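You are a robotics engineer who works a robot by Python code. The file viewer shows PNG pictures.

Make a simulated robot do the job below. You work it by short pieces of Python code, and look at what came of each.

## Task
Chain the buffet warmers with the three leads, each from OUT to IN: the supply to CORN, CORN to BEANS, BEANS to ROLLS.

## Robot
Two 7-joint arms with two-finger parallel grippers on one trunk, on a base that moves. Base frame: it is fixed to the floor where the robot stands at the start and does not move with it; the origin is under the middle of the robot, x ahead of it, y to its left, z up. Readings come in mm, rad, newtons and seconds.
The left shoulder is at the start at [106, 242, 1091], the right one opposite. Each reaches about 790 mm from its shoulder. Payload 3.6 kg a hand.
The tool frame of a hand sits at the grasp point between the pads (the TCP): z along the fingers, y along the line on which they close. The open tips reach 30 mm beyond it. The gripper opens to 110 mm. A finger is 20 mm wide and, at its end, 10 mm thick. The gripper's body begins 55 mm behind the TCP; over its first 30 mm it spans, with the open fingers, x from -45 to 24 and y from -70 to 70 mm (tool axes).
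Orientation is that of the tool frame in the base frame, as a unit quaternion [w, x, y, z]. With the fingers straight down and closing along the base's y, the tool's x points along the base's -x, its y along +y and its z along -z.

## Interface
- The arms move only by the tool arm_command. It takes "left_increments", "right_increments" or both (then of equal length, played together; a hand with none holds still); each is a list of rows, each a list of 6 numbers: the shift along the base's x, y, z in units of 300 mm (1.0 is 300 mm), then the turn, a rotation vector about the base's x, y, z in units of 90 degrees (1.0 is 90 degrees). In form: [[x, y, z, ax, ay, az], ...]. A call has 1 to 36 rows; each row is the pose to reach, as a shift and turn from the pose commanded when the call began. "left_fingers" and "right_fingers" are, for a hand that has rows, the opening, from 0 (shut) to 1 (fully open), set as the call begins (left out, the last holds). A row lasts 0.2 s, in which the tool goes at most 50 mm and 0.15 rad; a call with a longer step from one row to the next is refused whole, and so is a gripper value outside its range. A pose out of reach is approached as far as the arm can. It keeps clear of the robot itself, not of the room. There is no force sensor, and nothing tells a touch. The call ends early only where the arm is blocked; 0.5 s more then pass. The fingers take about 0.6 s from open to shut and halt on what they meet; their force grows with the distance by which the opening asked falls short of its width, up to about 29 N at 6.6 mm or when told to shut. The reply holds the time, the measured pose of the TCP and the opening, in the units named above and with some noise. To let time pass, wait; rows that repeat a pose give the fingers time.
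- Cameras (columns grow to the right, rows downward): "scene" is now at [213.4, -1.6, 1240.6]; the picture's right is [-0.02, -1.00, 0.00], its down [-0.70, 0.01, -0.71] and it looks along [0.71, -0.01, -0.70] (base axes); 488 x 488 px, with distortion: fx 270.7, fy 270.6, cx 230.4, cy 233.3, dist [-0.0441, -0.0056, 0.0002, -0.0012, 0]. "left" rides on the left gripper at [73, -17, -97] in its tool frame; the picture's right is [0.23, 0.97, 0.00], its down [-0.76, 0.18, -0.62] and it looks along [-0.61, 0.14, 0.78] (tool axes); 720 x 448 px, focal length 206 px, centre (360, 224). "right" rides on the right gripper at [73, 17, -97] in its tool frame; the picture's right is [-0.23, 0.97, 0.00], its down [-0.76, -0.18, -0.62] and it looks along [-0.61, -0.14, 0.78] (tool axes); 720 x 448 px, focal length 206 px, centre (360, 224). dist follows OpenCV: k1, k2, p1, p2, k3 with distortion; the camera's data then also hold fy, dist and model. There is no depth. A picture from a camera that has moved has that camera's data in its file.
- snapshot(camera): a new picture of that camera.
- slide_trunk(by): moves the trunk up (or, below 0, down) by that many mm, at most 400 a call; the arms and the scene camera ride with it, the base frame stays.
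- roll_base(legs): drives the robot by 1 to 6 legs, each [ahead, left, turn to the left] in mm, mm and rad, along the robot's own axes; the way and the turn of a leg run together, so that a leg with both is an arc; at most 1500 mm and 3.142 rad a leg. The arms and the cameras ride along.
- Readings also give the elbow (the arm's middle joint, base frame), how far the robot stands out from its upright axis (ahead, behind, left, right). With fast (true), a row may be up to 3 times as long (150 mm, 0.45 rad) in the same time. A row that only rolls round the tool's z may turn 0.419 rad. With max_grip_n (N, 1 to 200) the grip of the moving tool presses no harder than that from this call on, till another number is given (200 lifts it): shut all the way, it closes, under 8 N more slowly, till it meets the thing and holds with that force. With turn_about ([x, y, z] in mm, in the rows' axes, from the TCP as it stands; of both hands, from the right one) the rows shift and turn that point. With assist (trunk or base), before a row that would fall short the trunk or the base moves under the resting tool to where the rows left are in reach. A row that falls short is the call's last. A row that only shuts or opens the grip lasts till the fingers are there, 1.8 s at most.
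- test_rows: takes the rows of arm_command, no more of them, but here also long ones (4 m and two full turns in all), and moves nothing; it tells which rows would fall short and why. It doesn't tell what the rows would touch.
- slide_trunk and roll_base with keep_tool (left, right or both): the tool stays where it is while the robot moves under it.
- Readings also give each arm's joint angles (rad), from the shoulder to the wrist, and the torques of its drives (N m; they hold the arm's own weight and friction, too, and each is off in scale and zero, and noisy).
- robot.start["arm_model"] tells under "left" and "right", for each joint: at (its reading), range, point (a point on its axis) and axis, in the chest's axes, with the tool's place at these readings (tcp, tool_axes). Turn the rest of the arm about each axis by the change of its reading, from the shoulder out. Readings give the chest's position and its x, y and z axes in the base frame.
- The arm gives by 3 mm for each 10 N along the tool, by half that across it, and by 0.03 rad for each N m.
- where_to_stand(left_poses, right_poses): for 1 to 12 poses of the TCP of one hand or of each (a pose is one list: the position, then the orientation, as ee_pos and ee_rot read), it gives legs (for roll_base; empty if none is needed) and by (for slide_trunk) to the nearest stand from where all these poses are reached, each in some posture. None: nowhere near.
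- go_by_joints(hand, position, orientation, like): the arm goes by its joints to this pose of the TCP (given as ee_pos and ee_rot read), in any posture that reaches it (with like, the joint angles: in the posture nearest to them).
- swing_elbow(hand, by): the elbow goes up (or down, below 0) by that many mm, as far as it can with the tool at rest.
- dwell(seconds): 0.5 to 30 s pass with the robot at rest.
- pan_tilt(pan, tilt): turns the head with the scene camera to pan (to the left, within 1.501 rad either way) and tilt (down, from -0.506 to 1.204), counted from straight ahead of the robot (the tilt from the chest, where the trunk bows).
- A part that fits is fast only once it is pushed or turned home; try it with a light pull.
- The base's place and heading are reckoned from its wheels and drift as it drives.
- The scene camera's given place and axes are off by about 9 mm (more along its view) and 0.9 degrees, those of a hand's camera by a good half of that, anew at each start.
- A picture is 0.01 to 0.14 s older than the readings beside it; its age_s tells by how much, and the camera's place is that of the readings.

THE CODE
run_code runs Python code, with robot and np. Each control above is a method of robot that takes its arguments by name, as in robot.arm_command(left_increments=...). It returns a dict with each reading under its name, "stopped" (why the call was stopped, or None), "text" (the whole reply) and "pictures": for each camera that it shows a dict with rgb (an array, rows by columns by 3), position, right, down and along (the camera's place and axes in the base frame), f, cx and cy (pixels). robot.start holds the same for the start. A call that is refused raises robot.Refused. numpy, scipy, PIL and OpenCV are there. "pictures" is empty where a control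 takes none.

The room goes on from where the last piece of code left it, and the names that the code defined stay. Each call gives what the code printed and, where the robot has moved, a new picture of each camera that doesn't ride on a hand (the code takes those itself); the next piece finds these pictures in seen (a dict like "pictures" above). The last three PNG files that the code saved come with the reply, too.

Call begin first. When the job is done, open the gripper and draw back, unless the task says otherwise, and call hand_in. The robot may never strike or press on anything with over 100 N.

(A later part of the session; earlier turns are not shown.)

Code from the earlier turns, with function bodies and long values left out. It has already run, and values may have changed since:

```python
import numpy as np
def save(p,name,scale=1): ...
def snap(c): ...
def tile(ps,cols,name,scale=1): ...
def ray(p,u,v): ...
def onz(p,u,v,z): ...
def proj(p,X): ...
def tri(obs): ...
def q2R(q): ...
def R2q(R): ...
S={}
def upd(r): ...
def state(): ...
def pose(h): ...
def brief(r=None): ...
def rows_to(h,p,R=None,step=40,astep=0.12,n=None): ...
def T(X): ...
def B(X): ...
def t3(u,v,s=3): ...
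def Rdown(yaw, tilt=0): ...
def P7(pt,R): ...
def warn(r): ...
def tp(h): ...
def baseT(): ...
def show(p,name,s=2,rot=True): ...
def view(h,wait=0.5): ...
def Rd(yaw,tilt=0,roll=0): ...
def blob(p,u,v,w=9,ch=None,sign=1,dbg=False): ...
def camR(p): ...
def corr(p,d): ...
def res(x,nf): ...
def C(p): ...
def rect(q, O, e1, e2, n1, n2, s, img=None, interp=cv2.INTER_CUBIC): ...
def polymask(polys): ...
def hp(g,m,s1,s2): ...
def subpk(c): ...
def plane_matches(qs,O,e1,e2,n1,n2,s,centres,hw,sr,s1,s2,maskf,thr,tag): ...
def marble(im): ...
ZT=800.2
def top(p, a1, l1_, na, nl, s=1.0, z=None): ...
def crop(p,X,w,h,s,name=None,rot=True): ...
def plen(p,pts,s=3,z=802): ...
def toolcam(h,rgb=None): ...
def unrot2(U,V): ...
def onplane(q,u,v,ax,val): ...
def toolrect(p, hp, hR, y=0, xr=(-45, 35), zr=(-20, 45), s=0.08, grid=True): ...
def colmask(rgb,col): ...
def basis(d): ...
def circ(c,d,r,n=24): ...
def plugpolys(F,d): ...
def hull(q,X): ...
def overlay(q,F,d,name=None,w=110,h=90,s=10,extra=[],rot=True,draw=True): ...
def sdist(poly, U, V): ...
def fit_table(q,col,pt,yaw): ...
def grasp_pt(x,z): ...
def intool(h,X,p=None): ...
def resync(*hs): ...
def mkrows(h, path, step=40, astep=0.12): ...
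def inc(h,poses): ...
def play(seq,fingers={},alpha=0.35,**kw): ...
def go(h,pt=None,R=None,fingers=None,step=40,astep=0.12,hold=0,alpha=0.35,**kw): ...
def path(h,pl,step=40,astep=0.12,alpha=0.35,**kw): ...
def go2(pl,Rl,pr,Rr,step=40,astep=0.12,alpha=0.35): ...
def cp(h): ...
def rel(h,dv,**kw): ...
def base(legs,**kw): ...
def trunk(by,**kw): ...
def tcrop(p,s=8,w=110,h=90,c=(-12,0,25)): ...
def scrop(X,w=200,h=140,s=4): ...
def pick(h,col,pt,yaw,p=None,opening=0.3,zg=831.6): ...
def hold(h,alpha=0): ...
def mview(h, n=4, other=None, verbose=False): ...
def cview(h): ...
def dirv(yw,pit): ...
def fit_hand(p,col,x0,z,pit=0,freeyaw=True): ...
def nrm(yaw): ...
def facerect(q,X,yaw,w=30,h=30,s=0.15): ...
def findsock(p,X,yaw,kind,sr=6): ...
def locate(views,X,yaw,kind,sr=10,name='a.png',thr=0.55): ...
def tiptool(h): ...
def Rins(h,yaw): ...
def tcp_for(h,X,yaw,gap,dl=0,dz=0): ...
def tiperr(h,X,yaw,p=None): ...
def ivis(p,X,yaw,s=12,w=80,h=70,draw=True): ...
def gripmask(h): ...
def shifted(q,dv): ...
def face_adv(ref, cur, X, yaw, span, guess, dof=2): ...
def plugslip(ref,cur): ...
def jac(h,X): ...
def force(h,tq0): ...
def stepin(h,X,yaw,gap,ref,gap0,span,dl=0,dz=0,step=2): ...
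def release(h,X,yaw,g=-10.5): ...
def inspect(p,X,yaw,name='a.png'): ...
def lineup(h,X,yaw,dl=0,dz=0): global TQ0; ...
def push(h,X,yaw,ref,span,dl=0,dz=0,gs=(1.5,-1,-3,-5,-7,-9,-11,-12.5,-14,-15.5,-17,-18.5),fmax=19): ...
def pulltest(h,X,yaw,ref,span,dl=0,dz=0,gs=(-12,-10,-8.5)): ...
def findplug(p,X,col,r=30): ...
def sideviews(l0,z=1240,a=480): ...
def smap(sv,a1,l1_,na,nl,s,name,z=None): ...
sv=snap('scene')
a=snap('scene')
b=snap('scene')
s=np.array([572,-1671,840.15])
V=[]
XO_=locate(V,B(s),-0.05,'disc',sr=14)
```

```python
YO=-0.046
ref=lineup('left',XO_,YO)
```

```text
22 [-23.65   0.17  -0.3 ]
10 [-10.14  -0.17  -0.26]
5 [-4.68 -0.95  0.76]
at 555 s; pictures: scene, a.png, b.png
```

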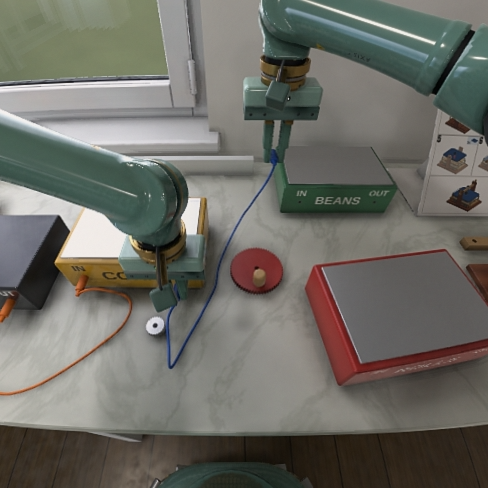

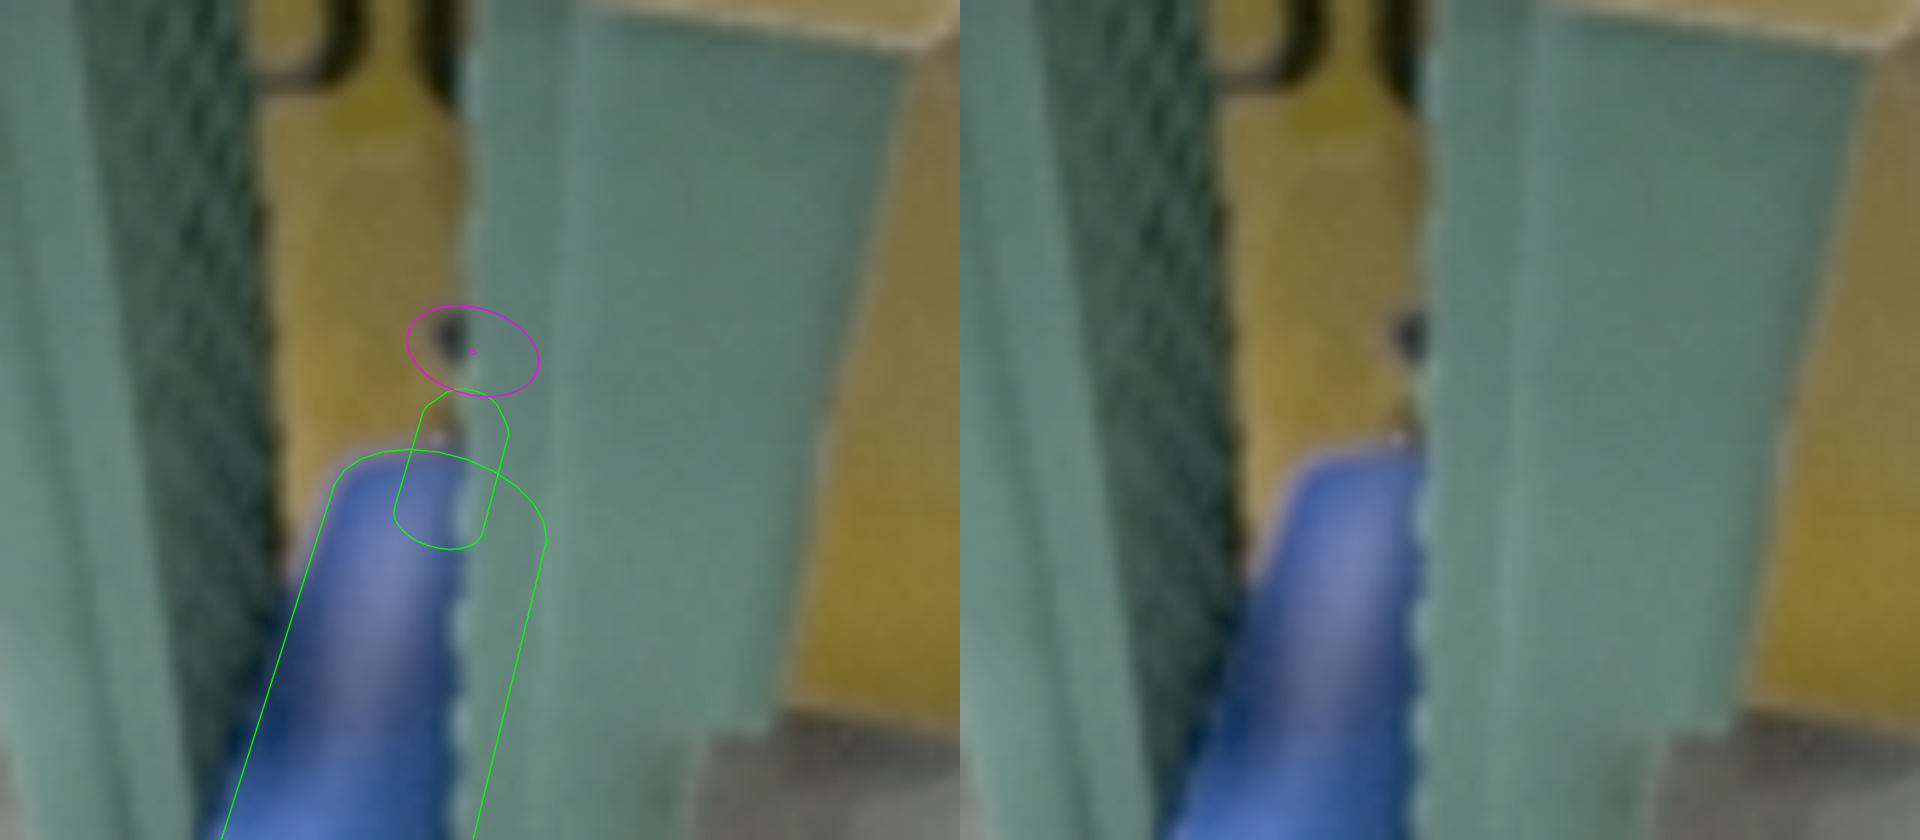

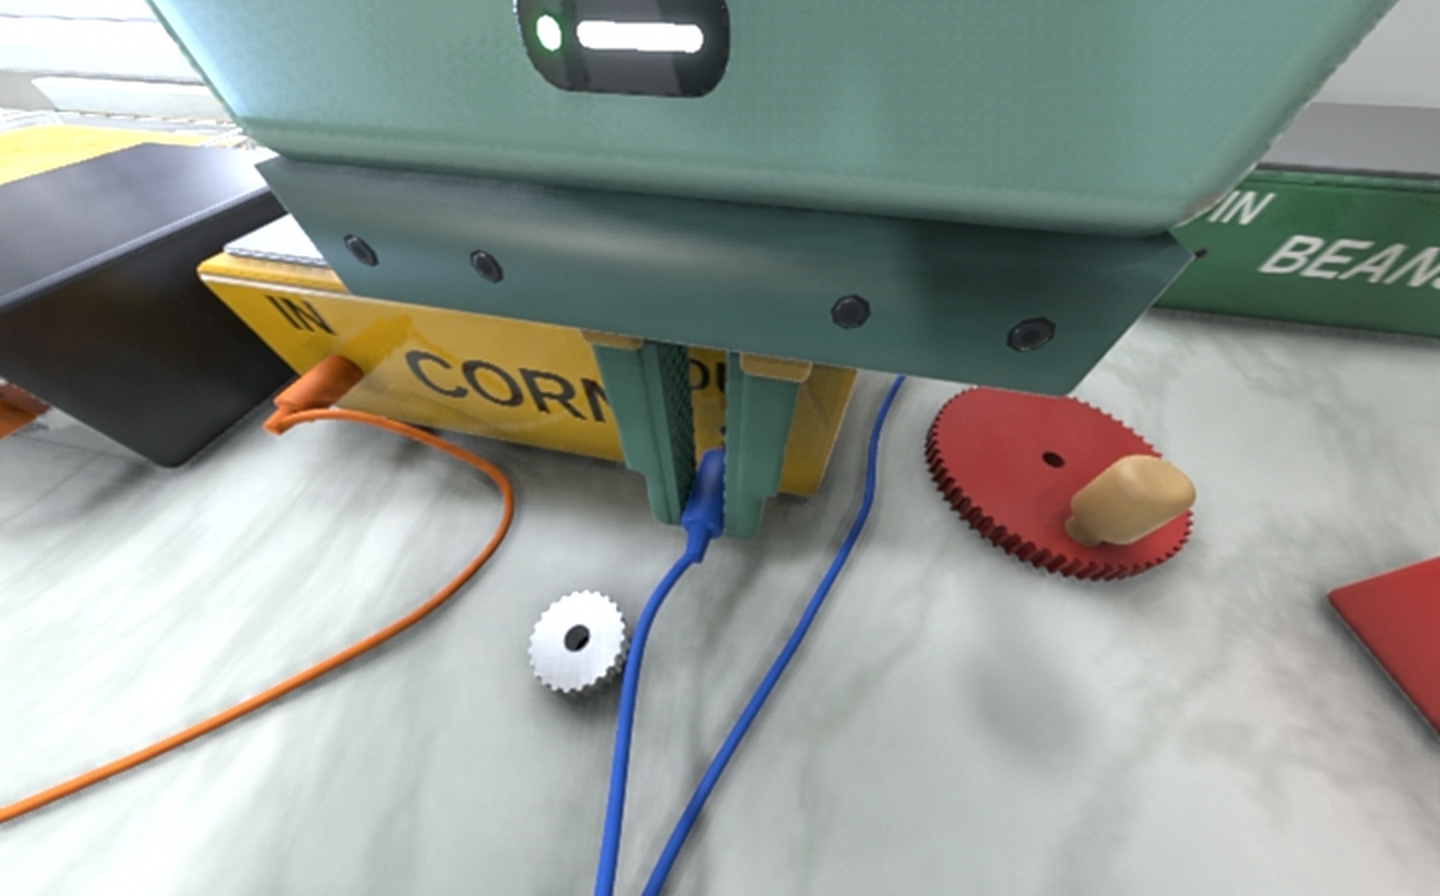

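```python
sc0=snap('scene')
p=push('left',XO_,YO,ref,(150,-35))
sc1=snap('scene');tile([crop(sc0,XO_,200,120,4),crop(sc1,XO_,200,120,4)],2,'b.png')
```

```text
cmd 1.5 read [-1.4 -0.8 -0.6] face gap 2.4 lat -0.1 slip [0.0, -0.1, 0.99] F [-0.2  0.3  0.6] open 12.6
cmd -1 read [0.4 0.2 0.3] face gap -0.6 lat 0.2 slip [-0.1, -0.4, 0.97] F [ 0.6  0.1 -0.5] open 12.6
cmd -3 read [2.1 0.2 0.7] face gap -1.7 lat 0.2 slip [-0.1, -0.4, 0.96] F [2.6 0.1 0.7] open 12.6
cmd -5 read [3.4 0.8 0.2] face gap -2.5 lat 0.1 slip [-0.1, -0.4, 0.95] F [ 4.3 -0.4 -0.9] open 12.6
cmd -7 read [ 4.  -0.  -1.1] face gap -3.8 lat 0.2 slip [-0.1, -0.4, 0.95] F [ 6.9 -0.5 -2.5] open 12.6
cmd -9 read [5.3 0.1 0.2] face gap -4.7 lat 0.2 slip [-0.1, -0.4, 0.94] F [ 8.9 -0.8 -1.8] open 12.6
cmd -11 read [ 5.5 -0.4  0.6] face gap -5.5 lat 0.2 slip [-0.1, -0.4, 0.95] F [11.5 -1.1 -1.3] open 12.6
cmd -12.5 read [8.4 0.8 1. ] face gap -8.5 lat 0.2 slip [-0.2, -0.3, 0.93] F [ 9.  -0.7 -2. ] open 12.6
cmd -14 read [ 9.3  0.3 -0.1] face gap -9.5 lat 0.3 slip [-0.2, -0.4, 0.93] F [10.5 -0.8 -1.3] open 12.6
cmd -15.5 read [10.1  0.3  0.6] face gap -9.6 lat 0.3 slip [-0.2, -0.4, 0.93] F [13.8 -1.2 -1.9] open 12.6
at stop
at 565 s; pictures: scene, a.png, b.png
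```

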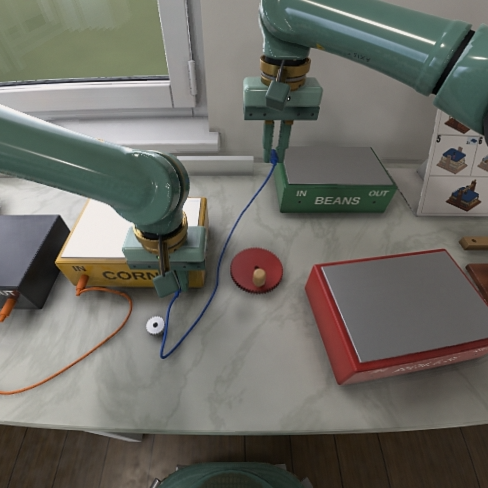

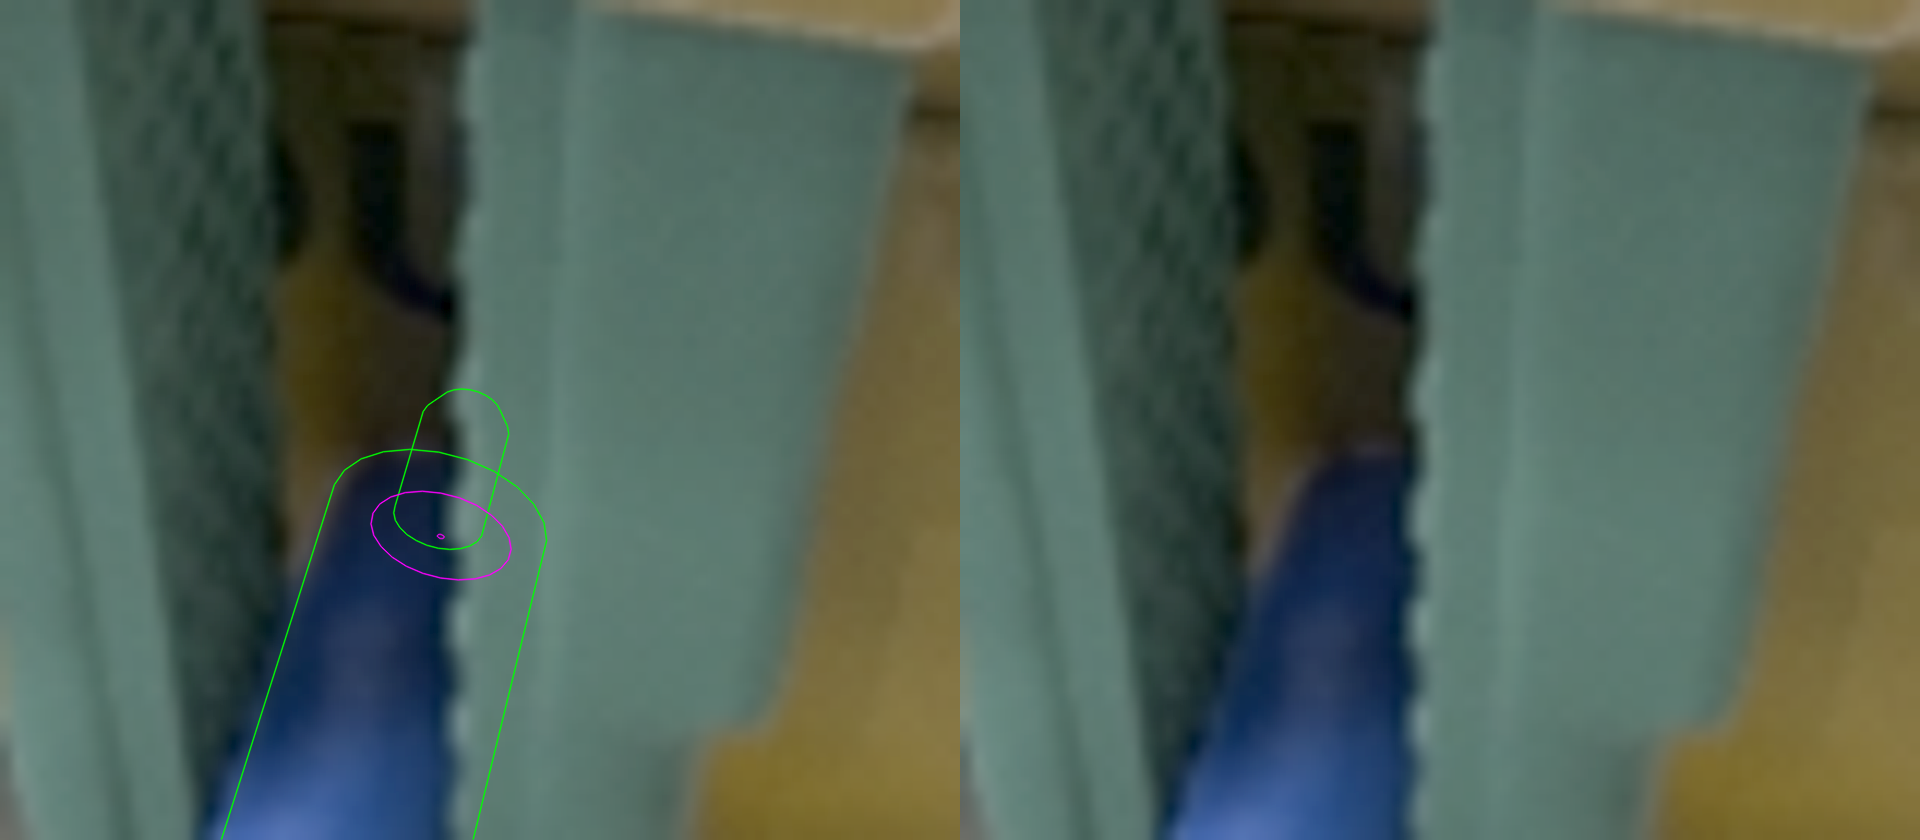

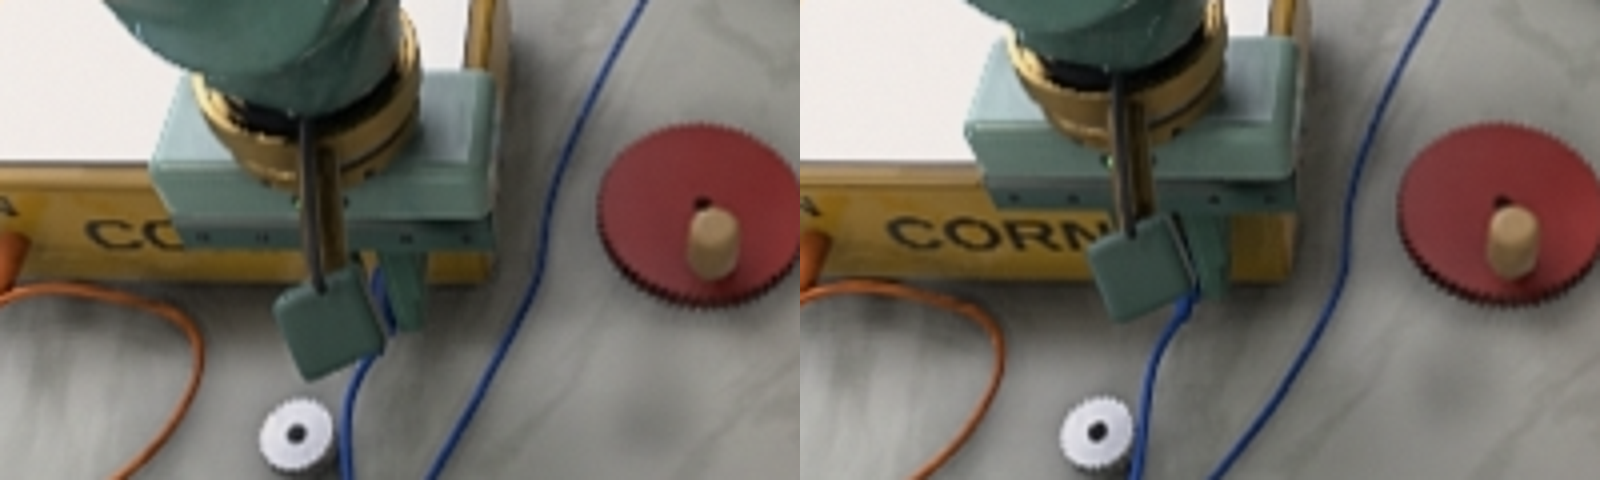

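```python
p=pulltest('left',XO_,YO,ref,(150,-35))
release('left',XO_,YO)
s=T(XO_)
go('left',s+[-45,20,100],Rd(-1.2,0.0),fingers=1.0,step=15)
go('left',s+[-35,-15,90],Rd(-1.4,0.0),step=15)
p=cview('left');inspect(p,XO_,YO,'c.png')
rel('left',[0,20,60],step=15)
go('left',[450,-1500,1050],Rd(0))
s=np.array([757,-1931,840.15]);V=[]
go('right',[690,-1900,960],Rd(-0.04),step=10)
for dv in([-70,-50,85],[-58,-48,45],[-48,-36,25]):
    go('right',s+dv,Rd(-0.04),step=10);V.append(cview('right'))
XB=locate(V,B(s),-0.045,'disc',sr=14)
show(V[1],'b.png')
```

```text
cmd -12 read [9.4 0.  0.9] face gap -9.5 lat 0.3 slip [-0.2, -0.4, 0.93] F [ 7.2 -0.7 -0.8] open 12.6
cmd -10 read [9.4 0.5 0.4] face gap -9.5 lat 0.2 slip [-0.2, -0.4, 0.92] F [ 1.8 -0.2 -0.6] open 12.6
cmd -8.5 read [9.3 0.2 1.4] face gap -9.4 lat 0.2 slip [-0.2, -0.4, 0.92] F [-3.   0.2 -0.8] open 12.6
scores [0.97, 0.97, 0.96] free [  753.07 -1928.43   841.  ] with z prior [  753.8  -1928.27   840.16]
[[753.8, -1928.0], [753.9, -1928.1], [753.6, -1928.6]]
at 588 s; pictures: scene, c.png, a.png, b.png
```

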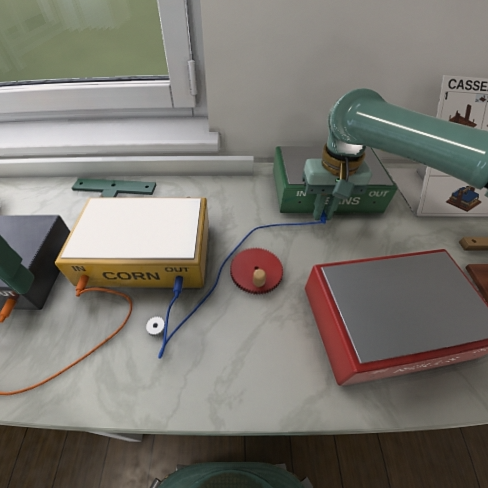

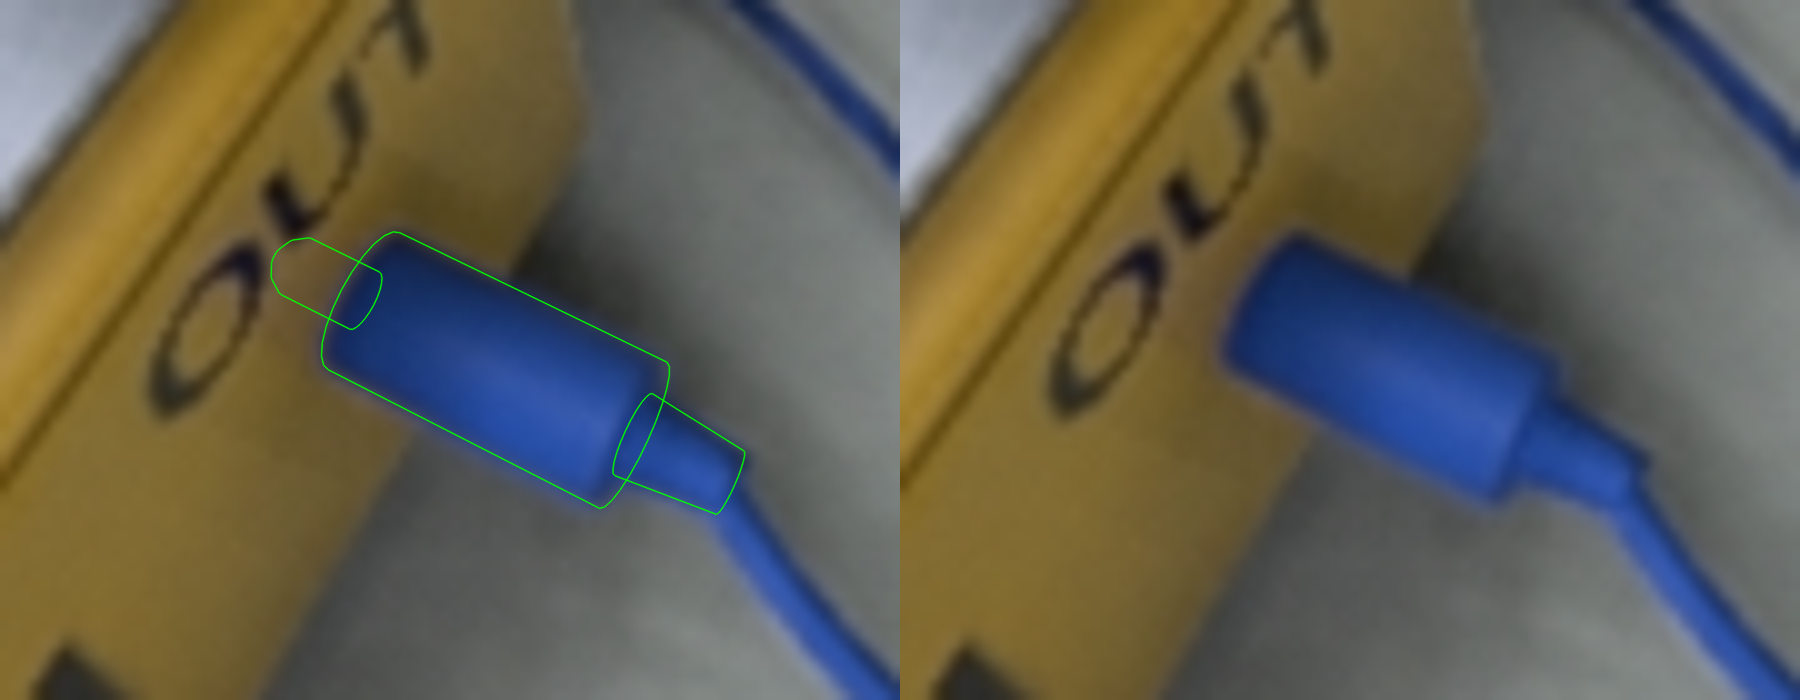

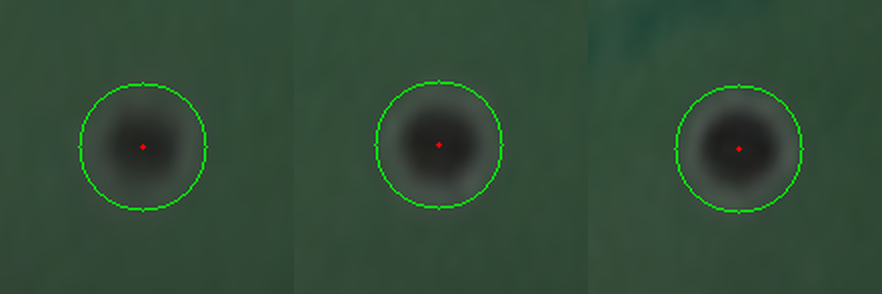

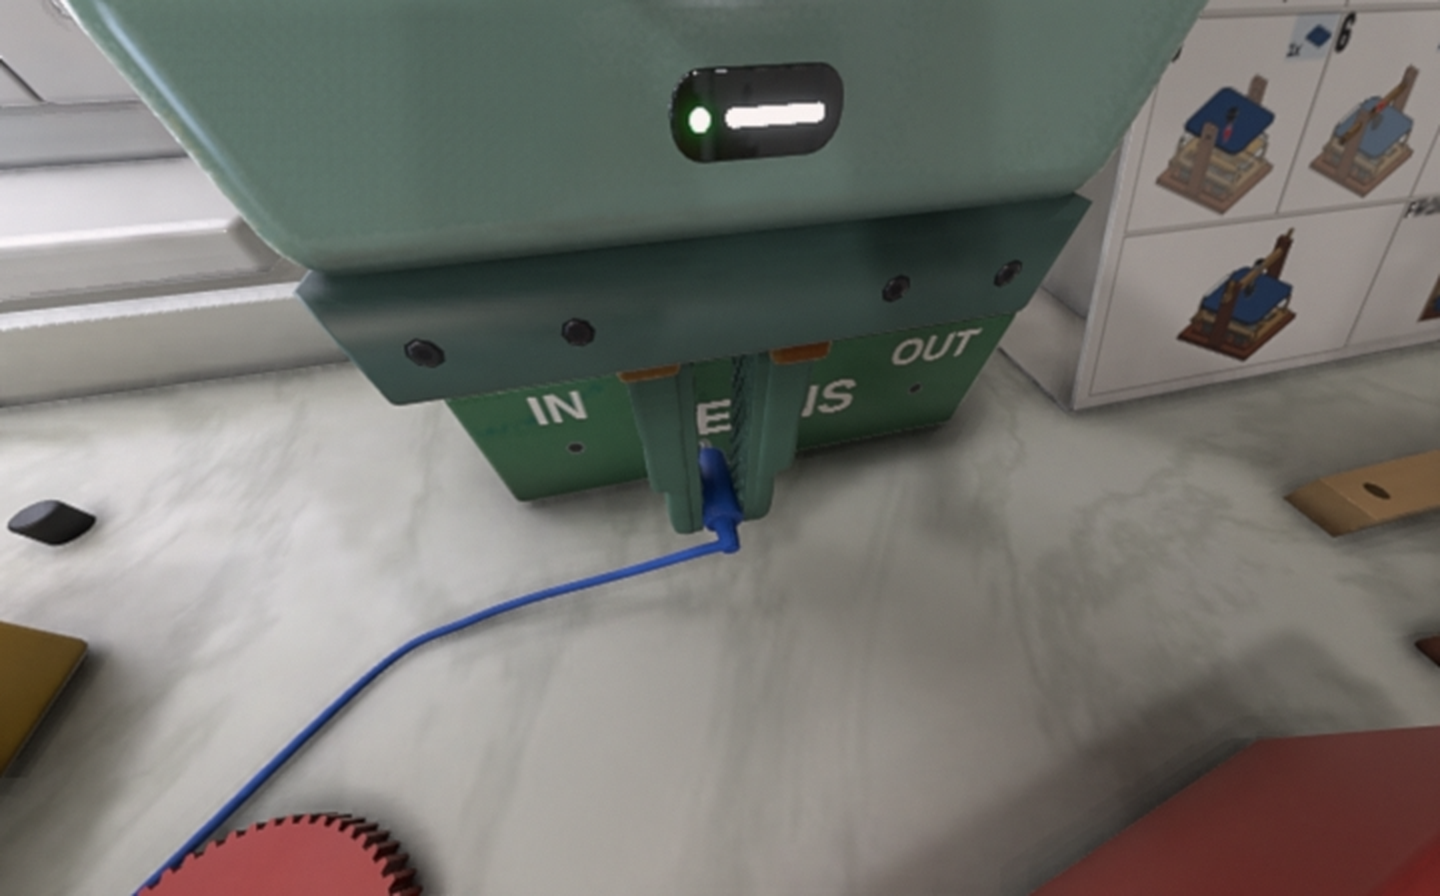

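```python
ys=[]
for p in V[:2]:
    uv,c,Y,_=findsock(p,XB+B([-8,-170,0]),-0.045,'disc',8);Xo=onz(C(p),*uv,840.15)
    uv,c2,Y,_=findsock(p,XB,-0.045,'disc',5);Xi=onz(C(p),*uv,840.15)
    d=T(Xo-Xi);ys.append(np.arctan2(d[0],-d[1]));print(c,c2,d,ys[-1])
YB=float(np.mean(ys))
ref=lineup('right',XB,YB)
```

```text
0.9789915680885315 0.9700285792350769 [  -6.52 -169.93    0.  ] -0.03834095813535445
0.9496819972991943 0.9684236645698547 [  -6.42 -170.84    0.  ] -0.03753555631466347
22 [-22.1    0.65   0.45]
10 [-9.66  0.01 -0.59]
5 [-4.54 -0.02 -0.82]
at 593 s; pictures: scene, a.png, b.png
```

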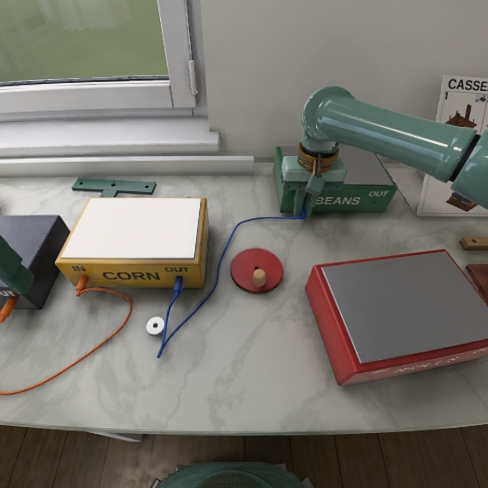

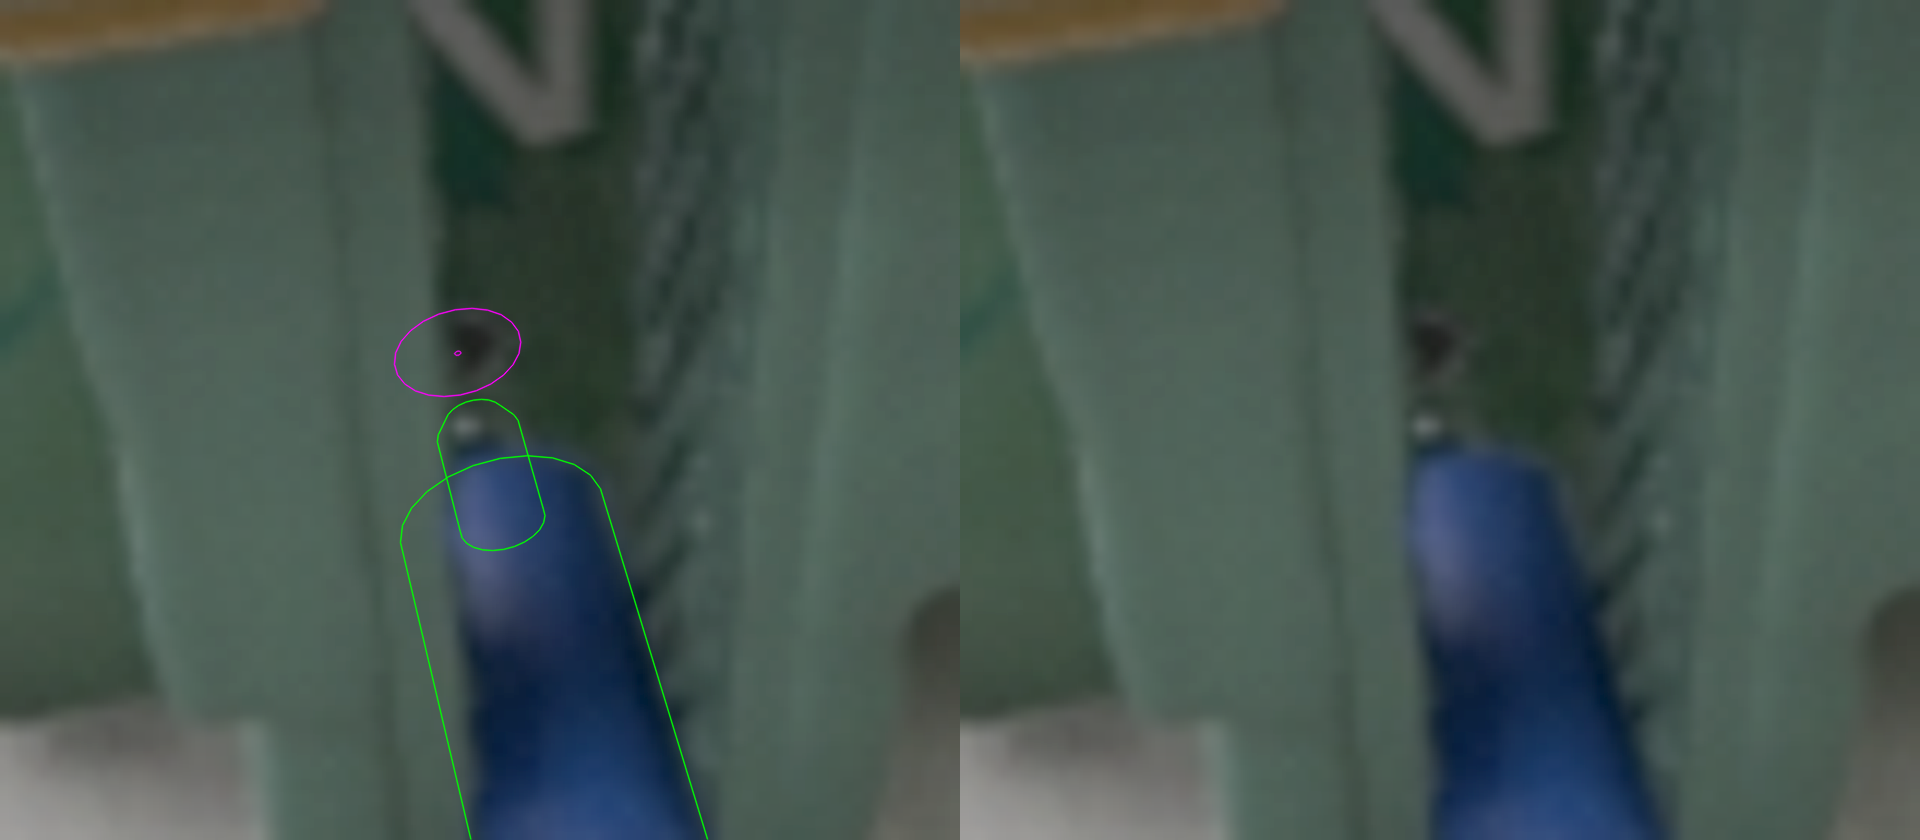

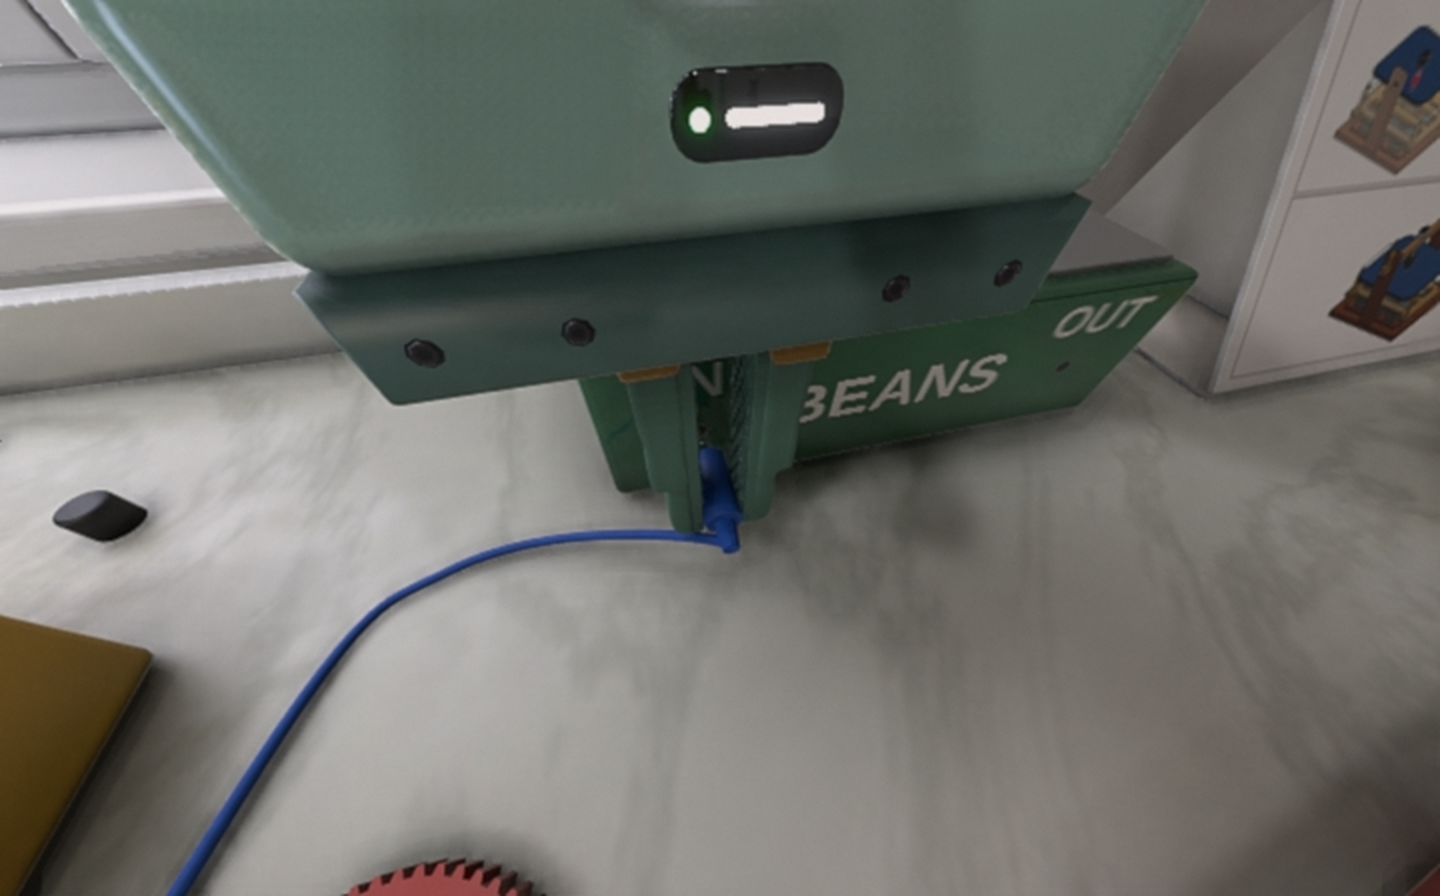

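```python
print(robot.test_rows(right_increments=inc('right',mkrows('right',[tcp_for('right',XB,YB,-19)])))['text'])
sc0=snap('scene')
p=push('right',XB,YB,ref,(35,-200),dz=0.3)
sc1=snap('scene');tile([crop(sc0,XB,200,120,4),crop(sc1,XB,200,120,4)],2,'b.png')
```

```text
every row is in reach
cmd 1.5 read [-1.5  0.1 -0.4] face gap 2.0 lat 0.4 slip [-0.1, -0.0, 0.99] F [-0.3  0.   0.3] open 12.4
cmd -1 read [0.7 0.1 0.3] face gap -0.4 lat 0.0 slip [-0.1, -0.2, 0.98] F [ 1.4  1.7 -1.2] open 12.4
cmd -3 read [ 2.3  0.6 -0.6] face gap -1.4 lat 0.0 slip [-0.1, -0.2, 0.98] F [ 2.8  1.3 -0.2] open 12.4
cmd -5 read [ 4.1 -0.1  0. ] face gap -2.7 lat 0.1 slip [-0.1, -0.3, 0.98] F [ 4.9  1.7 -1.7] open 12.4
cmd -7 read [4.1 0.3 0.1] face gap -4.1 lat 0.1 slip [-0.1, -0.4, 0.97] F [ 8.1  2.4 -1.9] open 12.4
cmd -9 read [ 5.5 -0.2 -0. ] face gap -5.0 lat 0.0 slip [-0.1, -0.5, 0.96] F [11.9  3.  -2.8] open 12.4
cmd -11 read [ 8.1 -0.1  0.1] face gap -7.6 lat 0.0 slip [-0.2, -0.6, 0.95] F [10.   2.2 -2.1] open 12.4
cmd -12.5 read [ 9.  -0.7  0.9] face gap -9.0 lat 0.0 slip [-0.2, -0.7, 0.94] F [10.4  2.8 -2.7] open 12.4
cmd -14 read [ 9.6  0.2 -0.3] face gap -9.7 lat -0.0 slip [-0.2, -0.7, 0.95] F [14.8  4.  -3.3] open 12.4
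cmd -15.5 read [10.9 -0.5  0. ] face gap -10.1 lat 0.1 slip [-0.2, -0.8, 0.95] F [18.3  3.6 -4.4] open 12.4
force limit
at 603 s; pictures: scene, a.png, b.png
```

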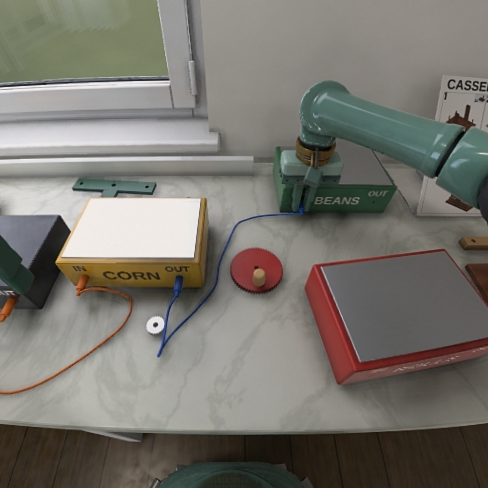

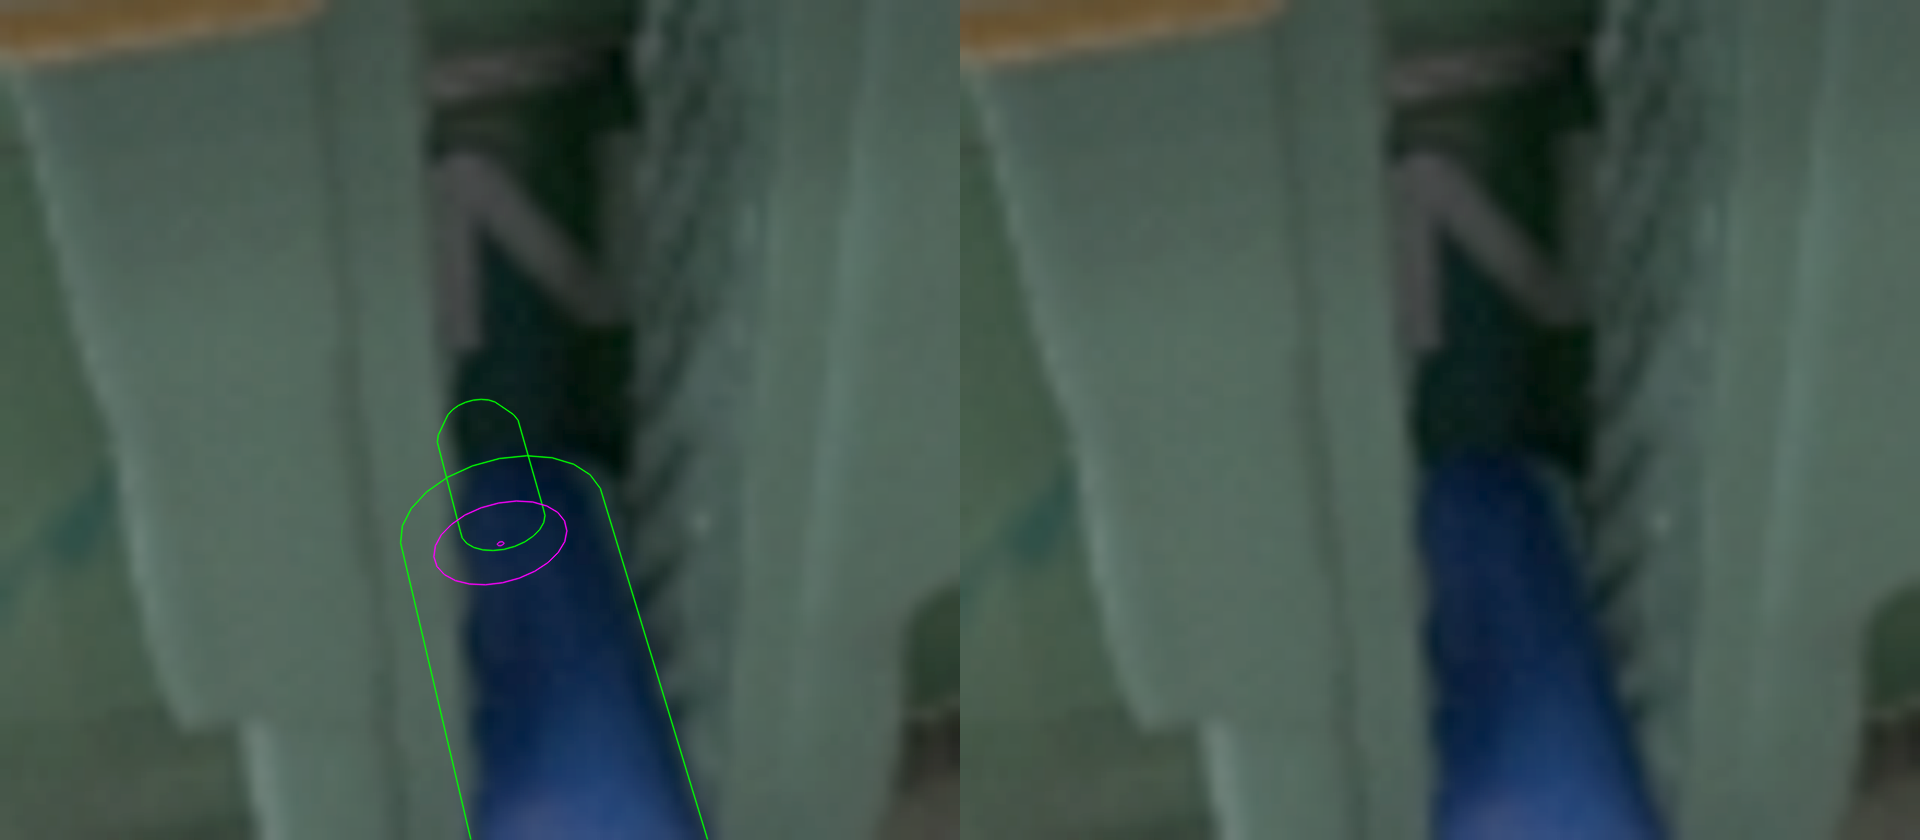

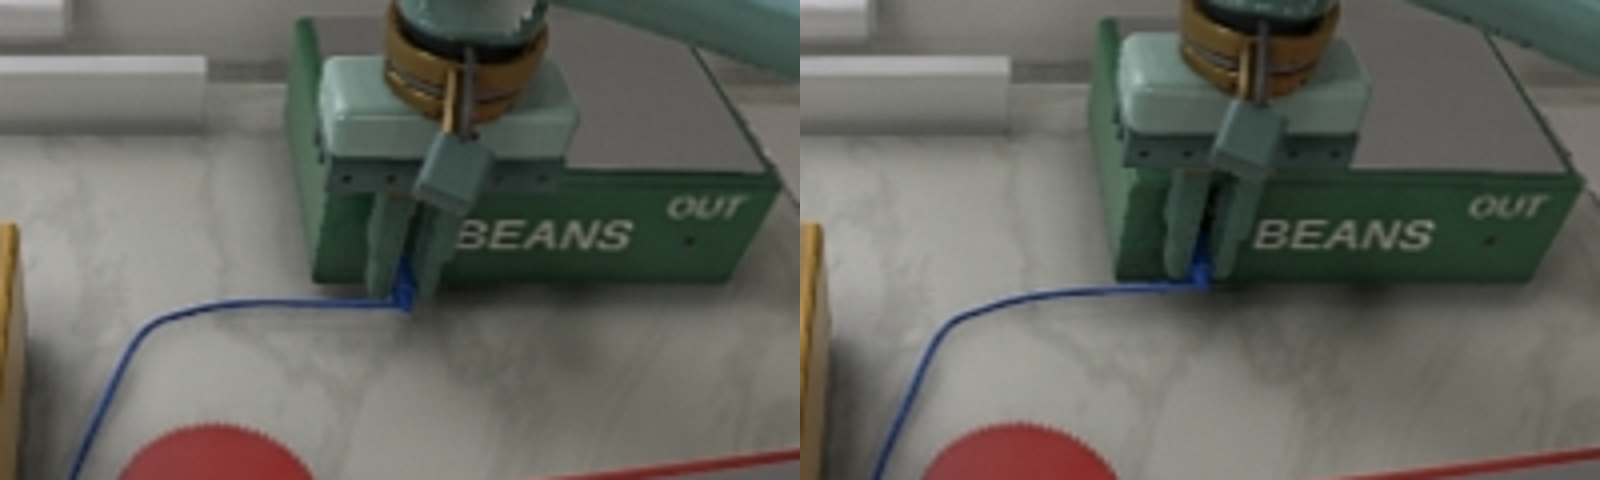

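```python
p=pulltest('right',XB,YB,ref,(35,-200),dz=0.3)
release('right',XB,YB,g=-10)
s=T(XB)
go('right',s+[-45,-10,100],Rd(1.2,0.0),fingers=1.0,step=15)
go('right',s+[-35,10,92],Rd(1.4,0.0),step=15)
p=cview('right');show(p,'b.png');inspect(p,XB,YB)
```

```text
cmd -12 read [10.   0.1 -0.8] face gap -10.0 lat 0.1 slip [-0.2, -0.8, 0.95] F [ 6.7  1.9 -2.5] open 12.4
cmd -10 read [11.8  0.5  0.4] face gap -9.9 lat 0.1 slip [-0.2, -0.8, 0.94] F [-1.2  0.2 -1.7] open 12.4
cmd -8.5 read [10.8 -0.1 -0.4] face gap -9.8 lat 0.1 slip [-0.2, -0.9, 0.93] F [-8.7 -1.1  1.2] open 12.4
at 614 s; pictures: scene, b.png, a.png
```

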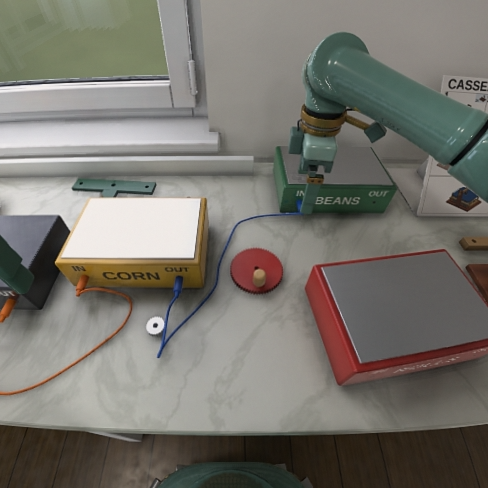

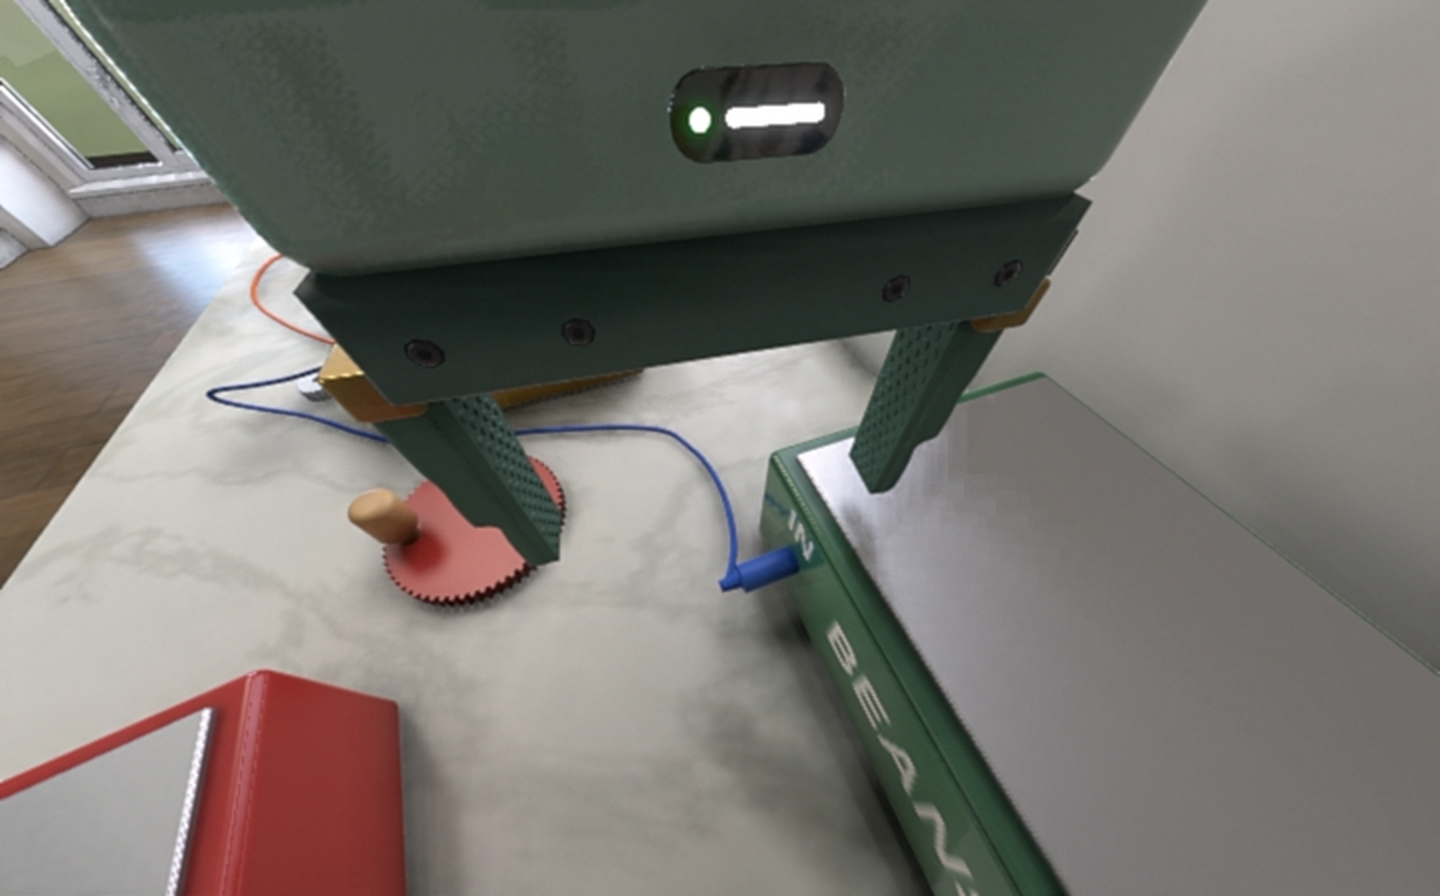

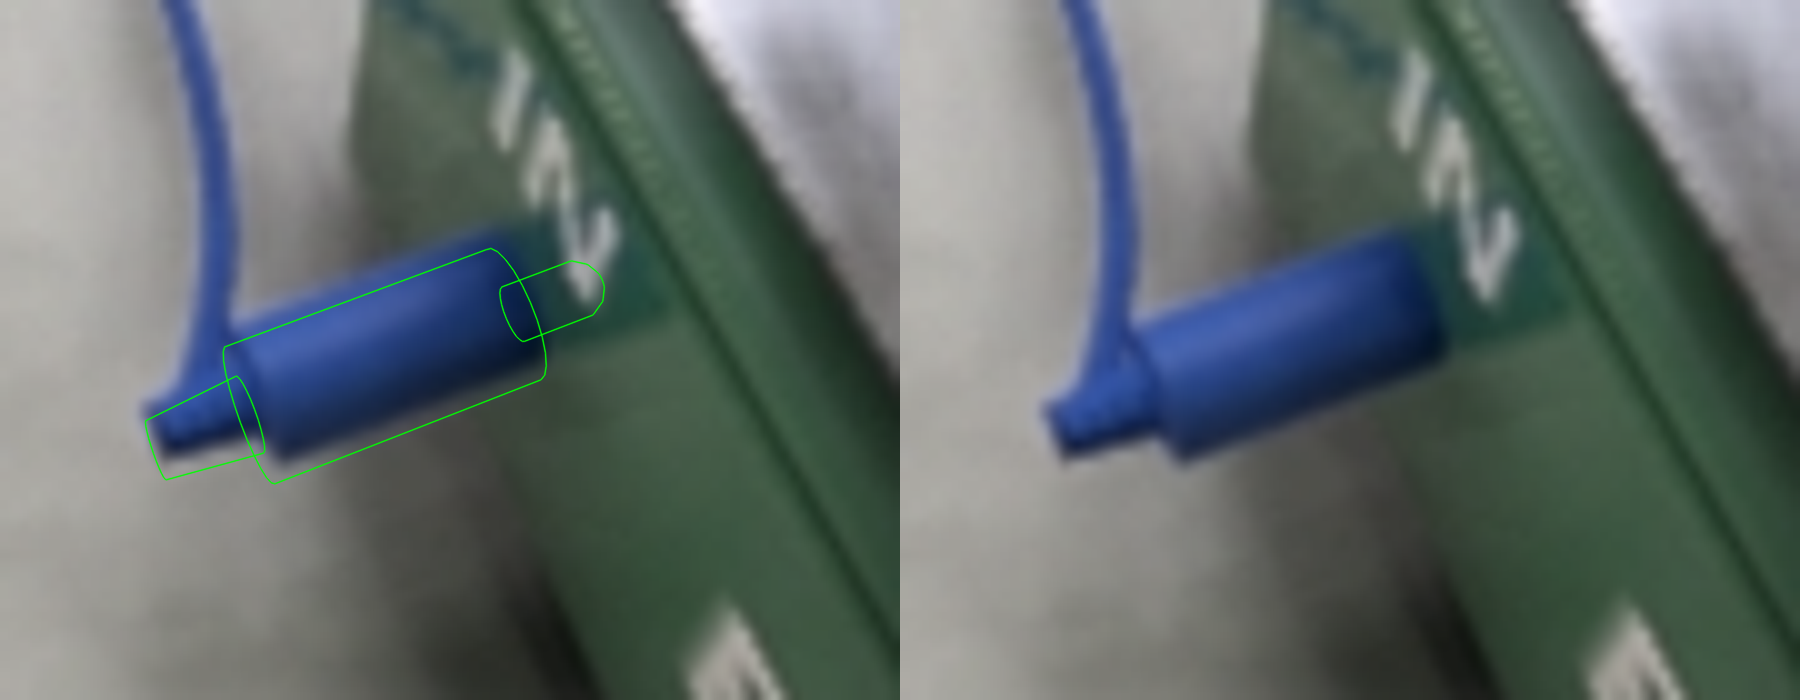

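```python
rel('right',[-20,-10,60],step=15)
bl=baseT()[0][1]
go2([470,bl+270,1080],Rd(-0.03),[470,bl-270,1080],Rd(-0.03),step=30)
base([[-75,0,0]])
trunk(40)
upd(robot.pan_tilt(pan=0,tilt=0.8));done2=snap('scene')
base([[0,1180,0]])
sv=snap('scene');smap(sv,1050,50,720,1000,0.7,'a.png',z=806);print(S['chest position'])
```

```text
base (array([   28.82, -1747.43]), -0.030999999999999972)
chest [  100.25 -1747.77  1146.9 ]
base (array([  69.02, -558.17]), -0.035999999999999976)
[289.8, -498.4, 1146.5]
at 630 s; pictures: scene, a.png
```

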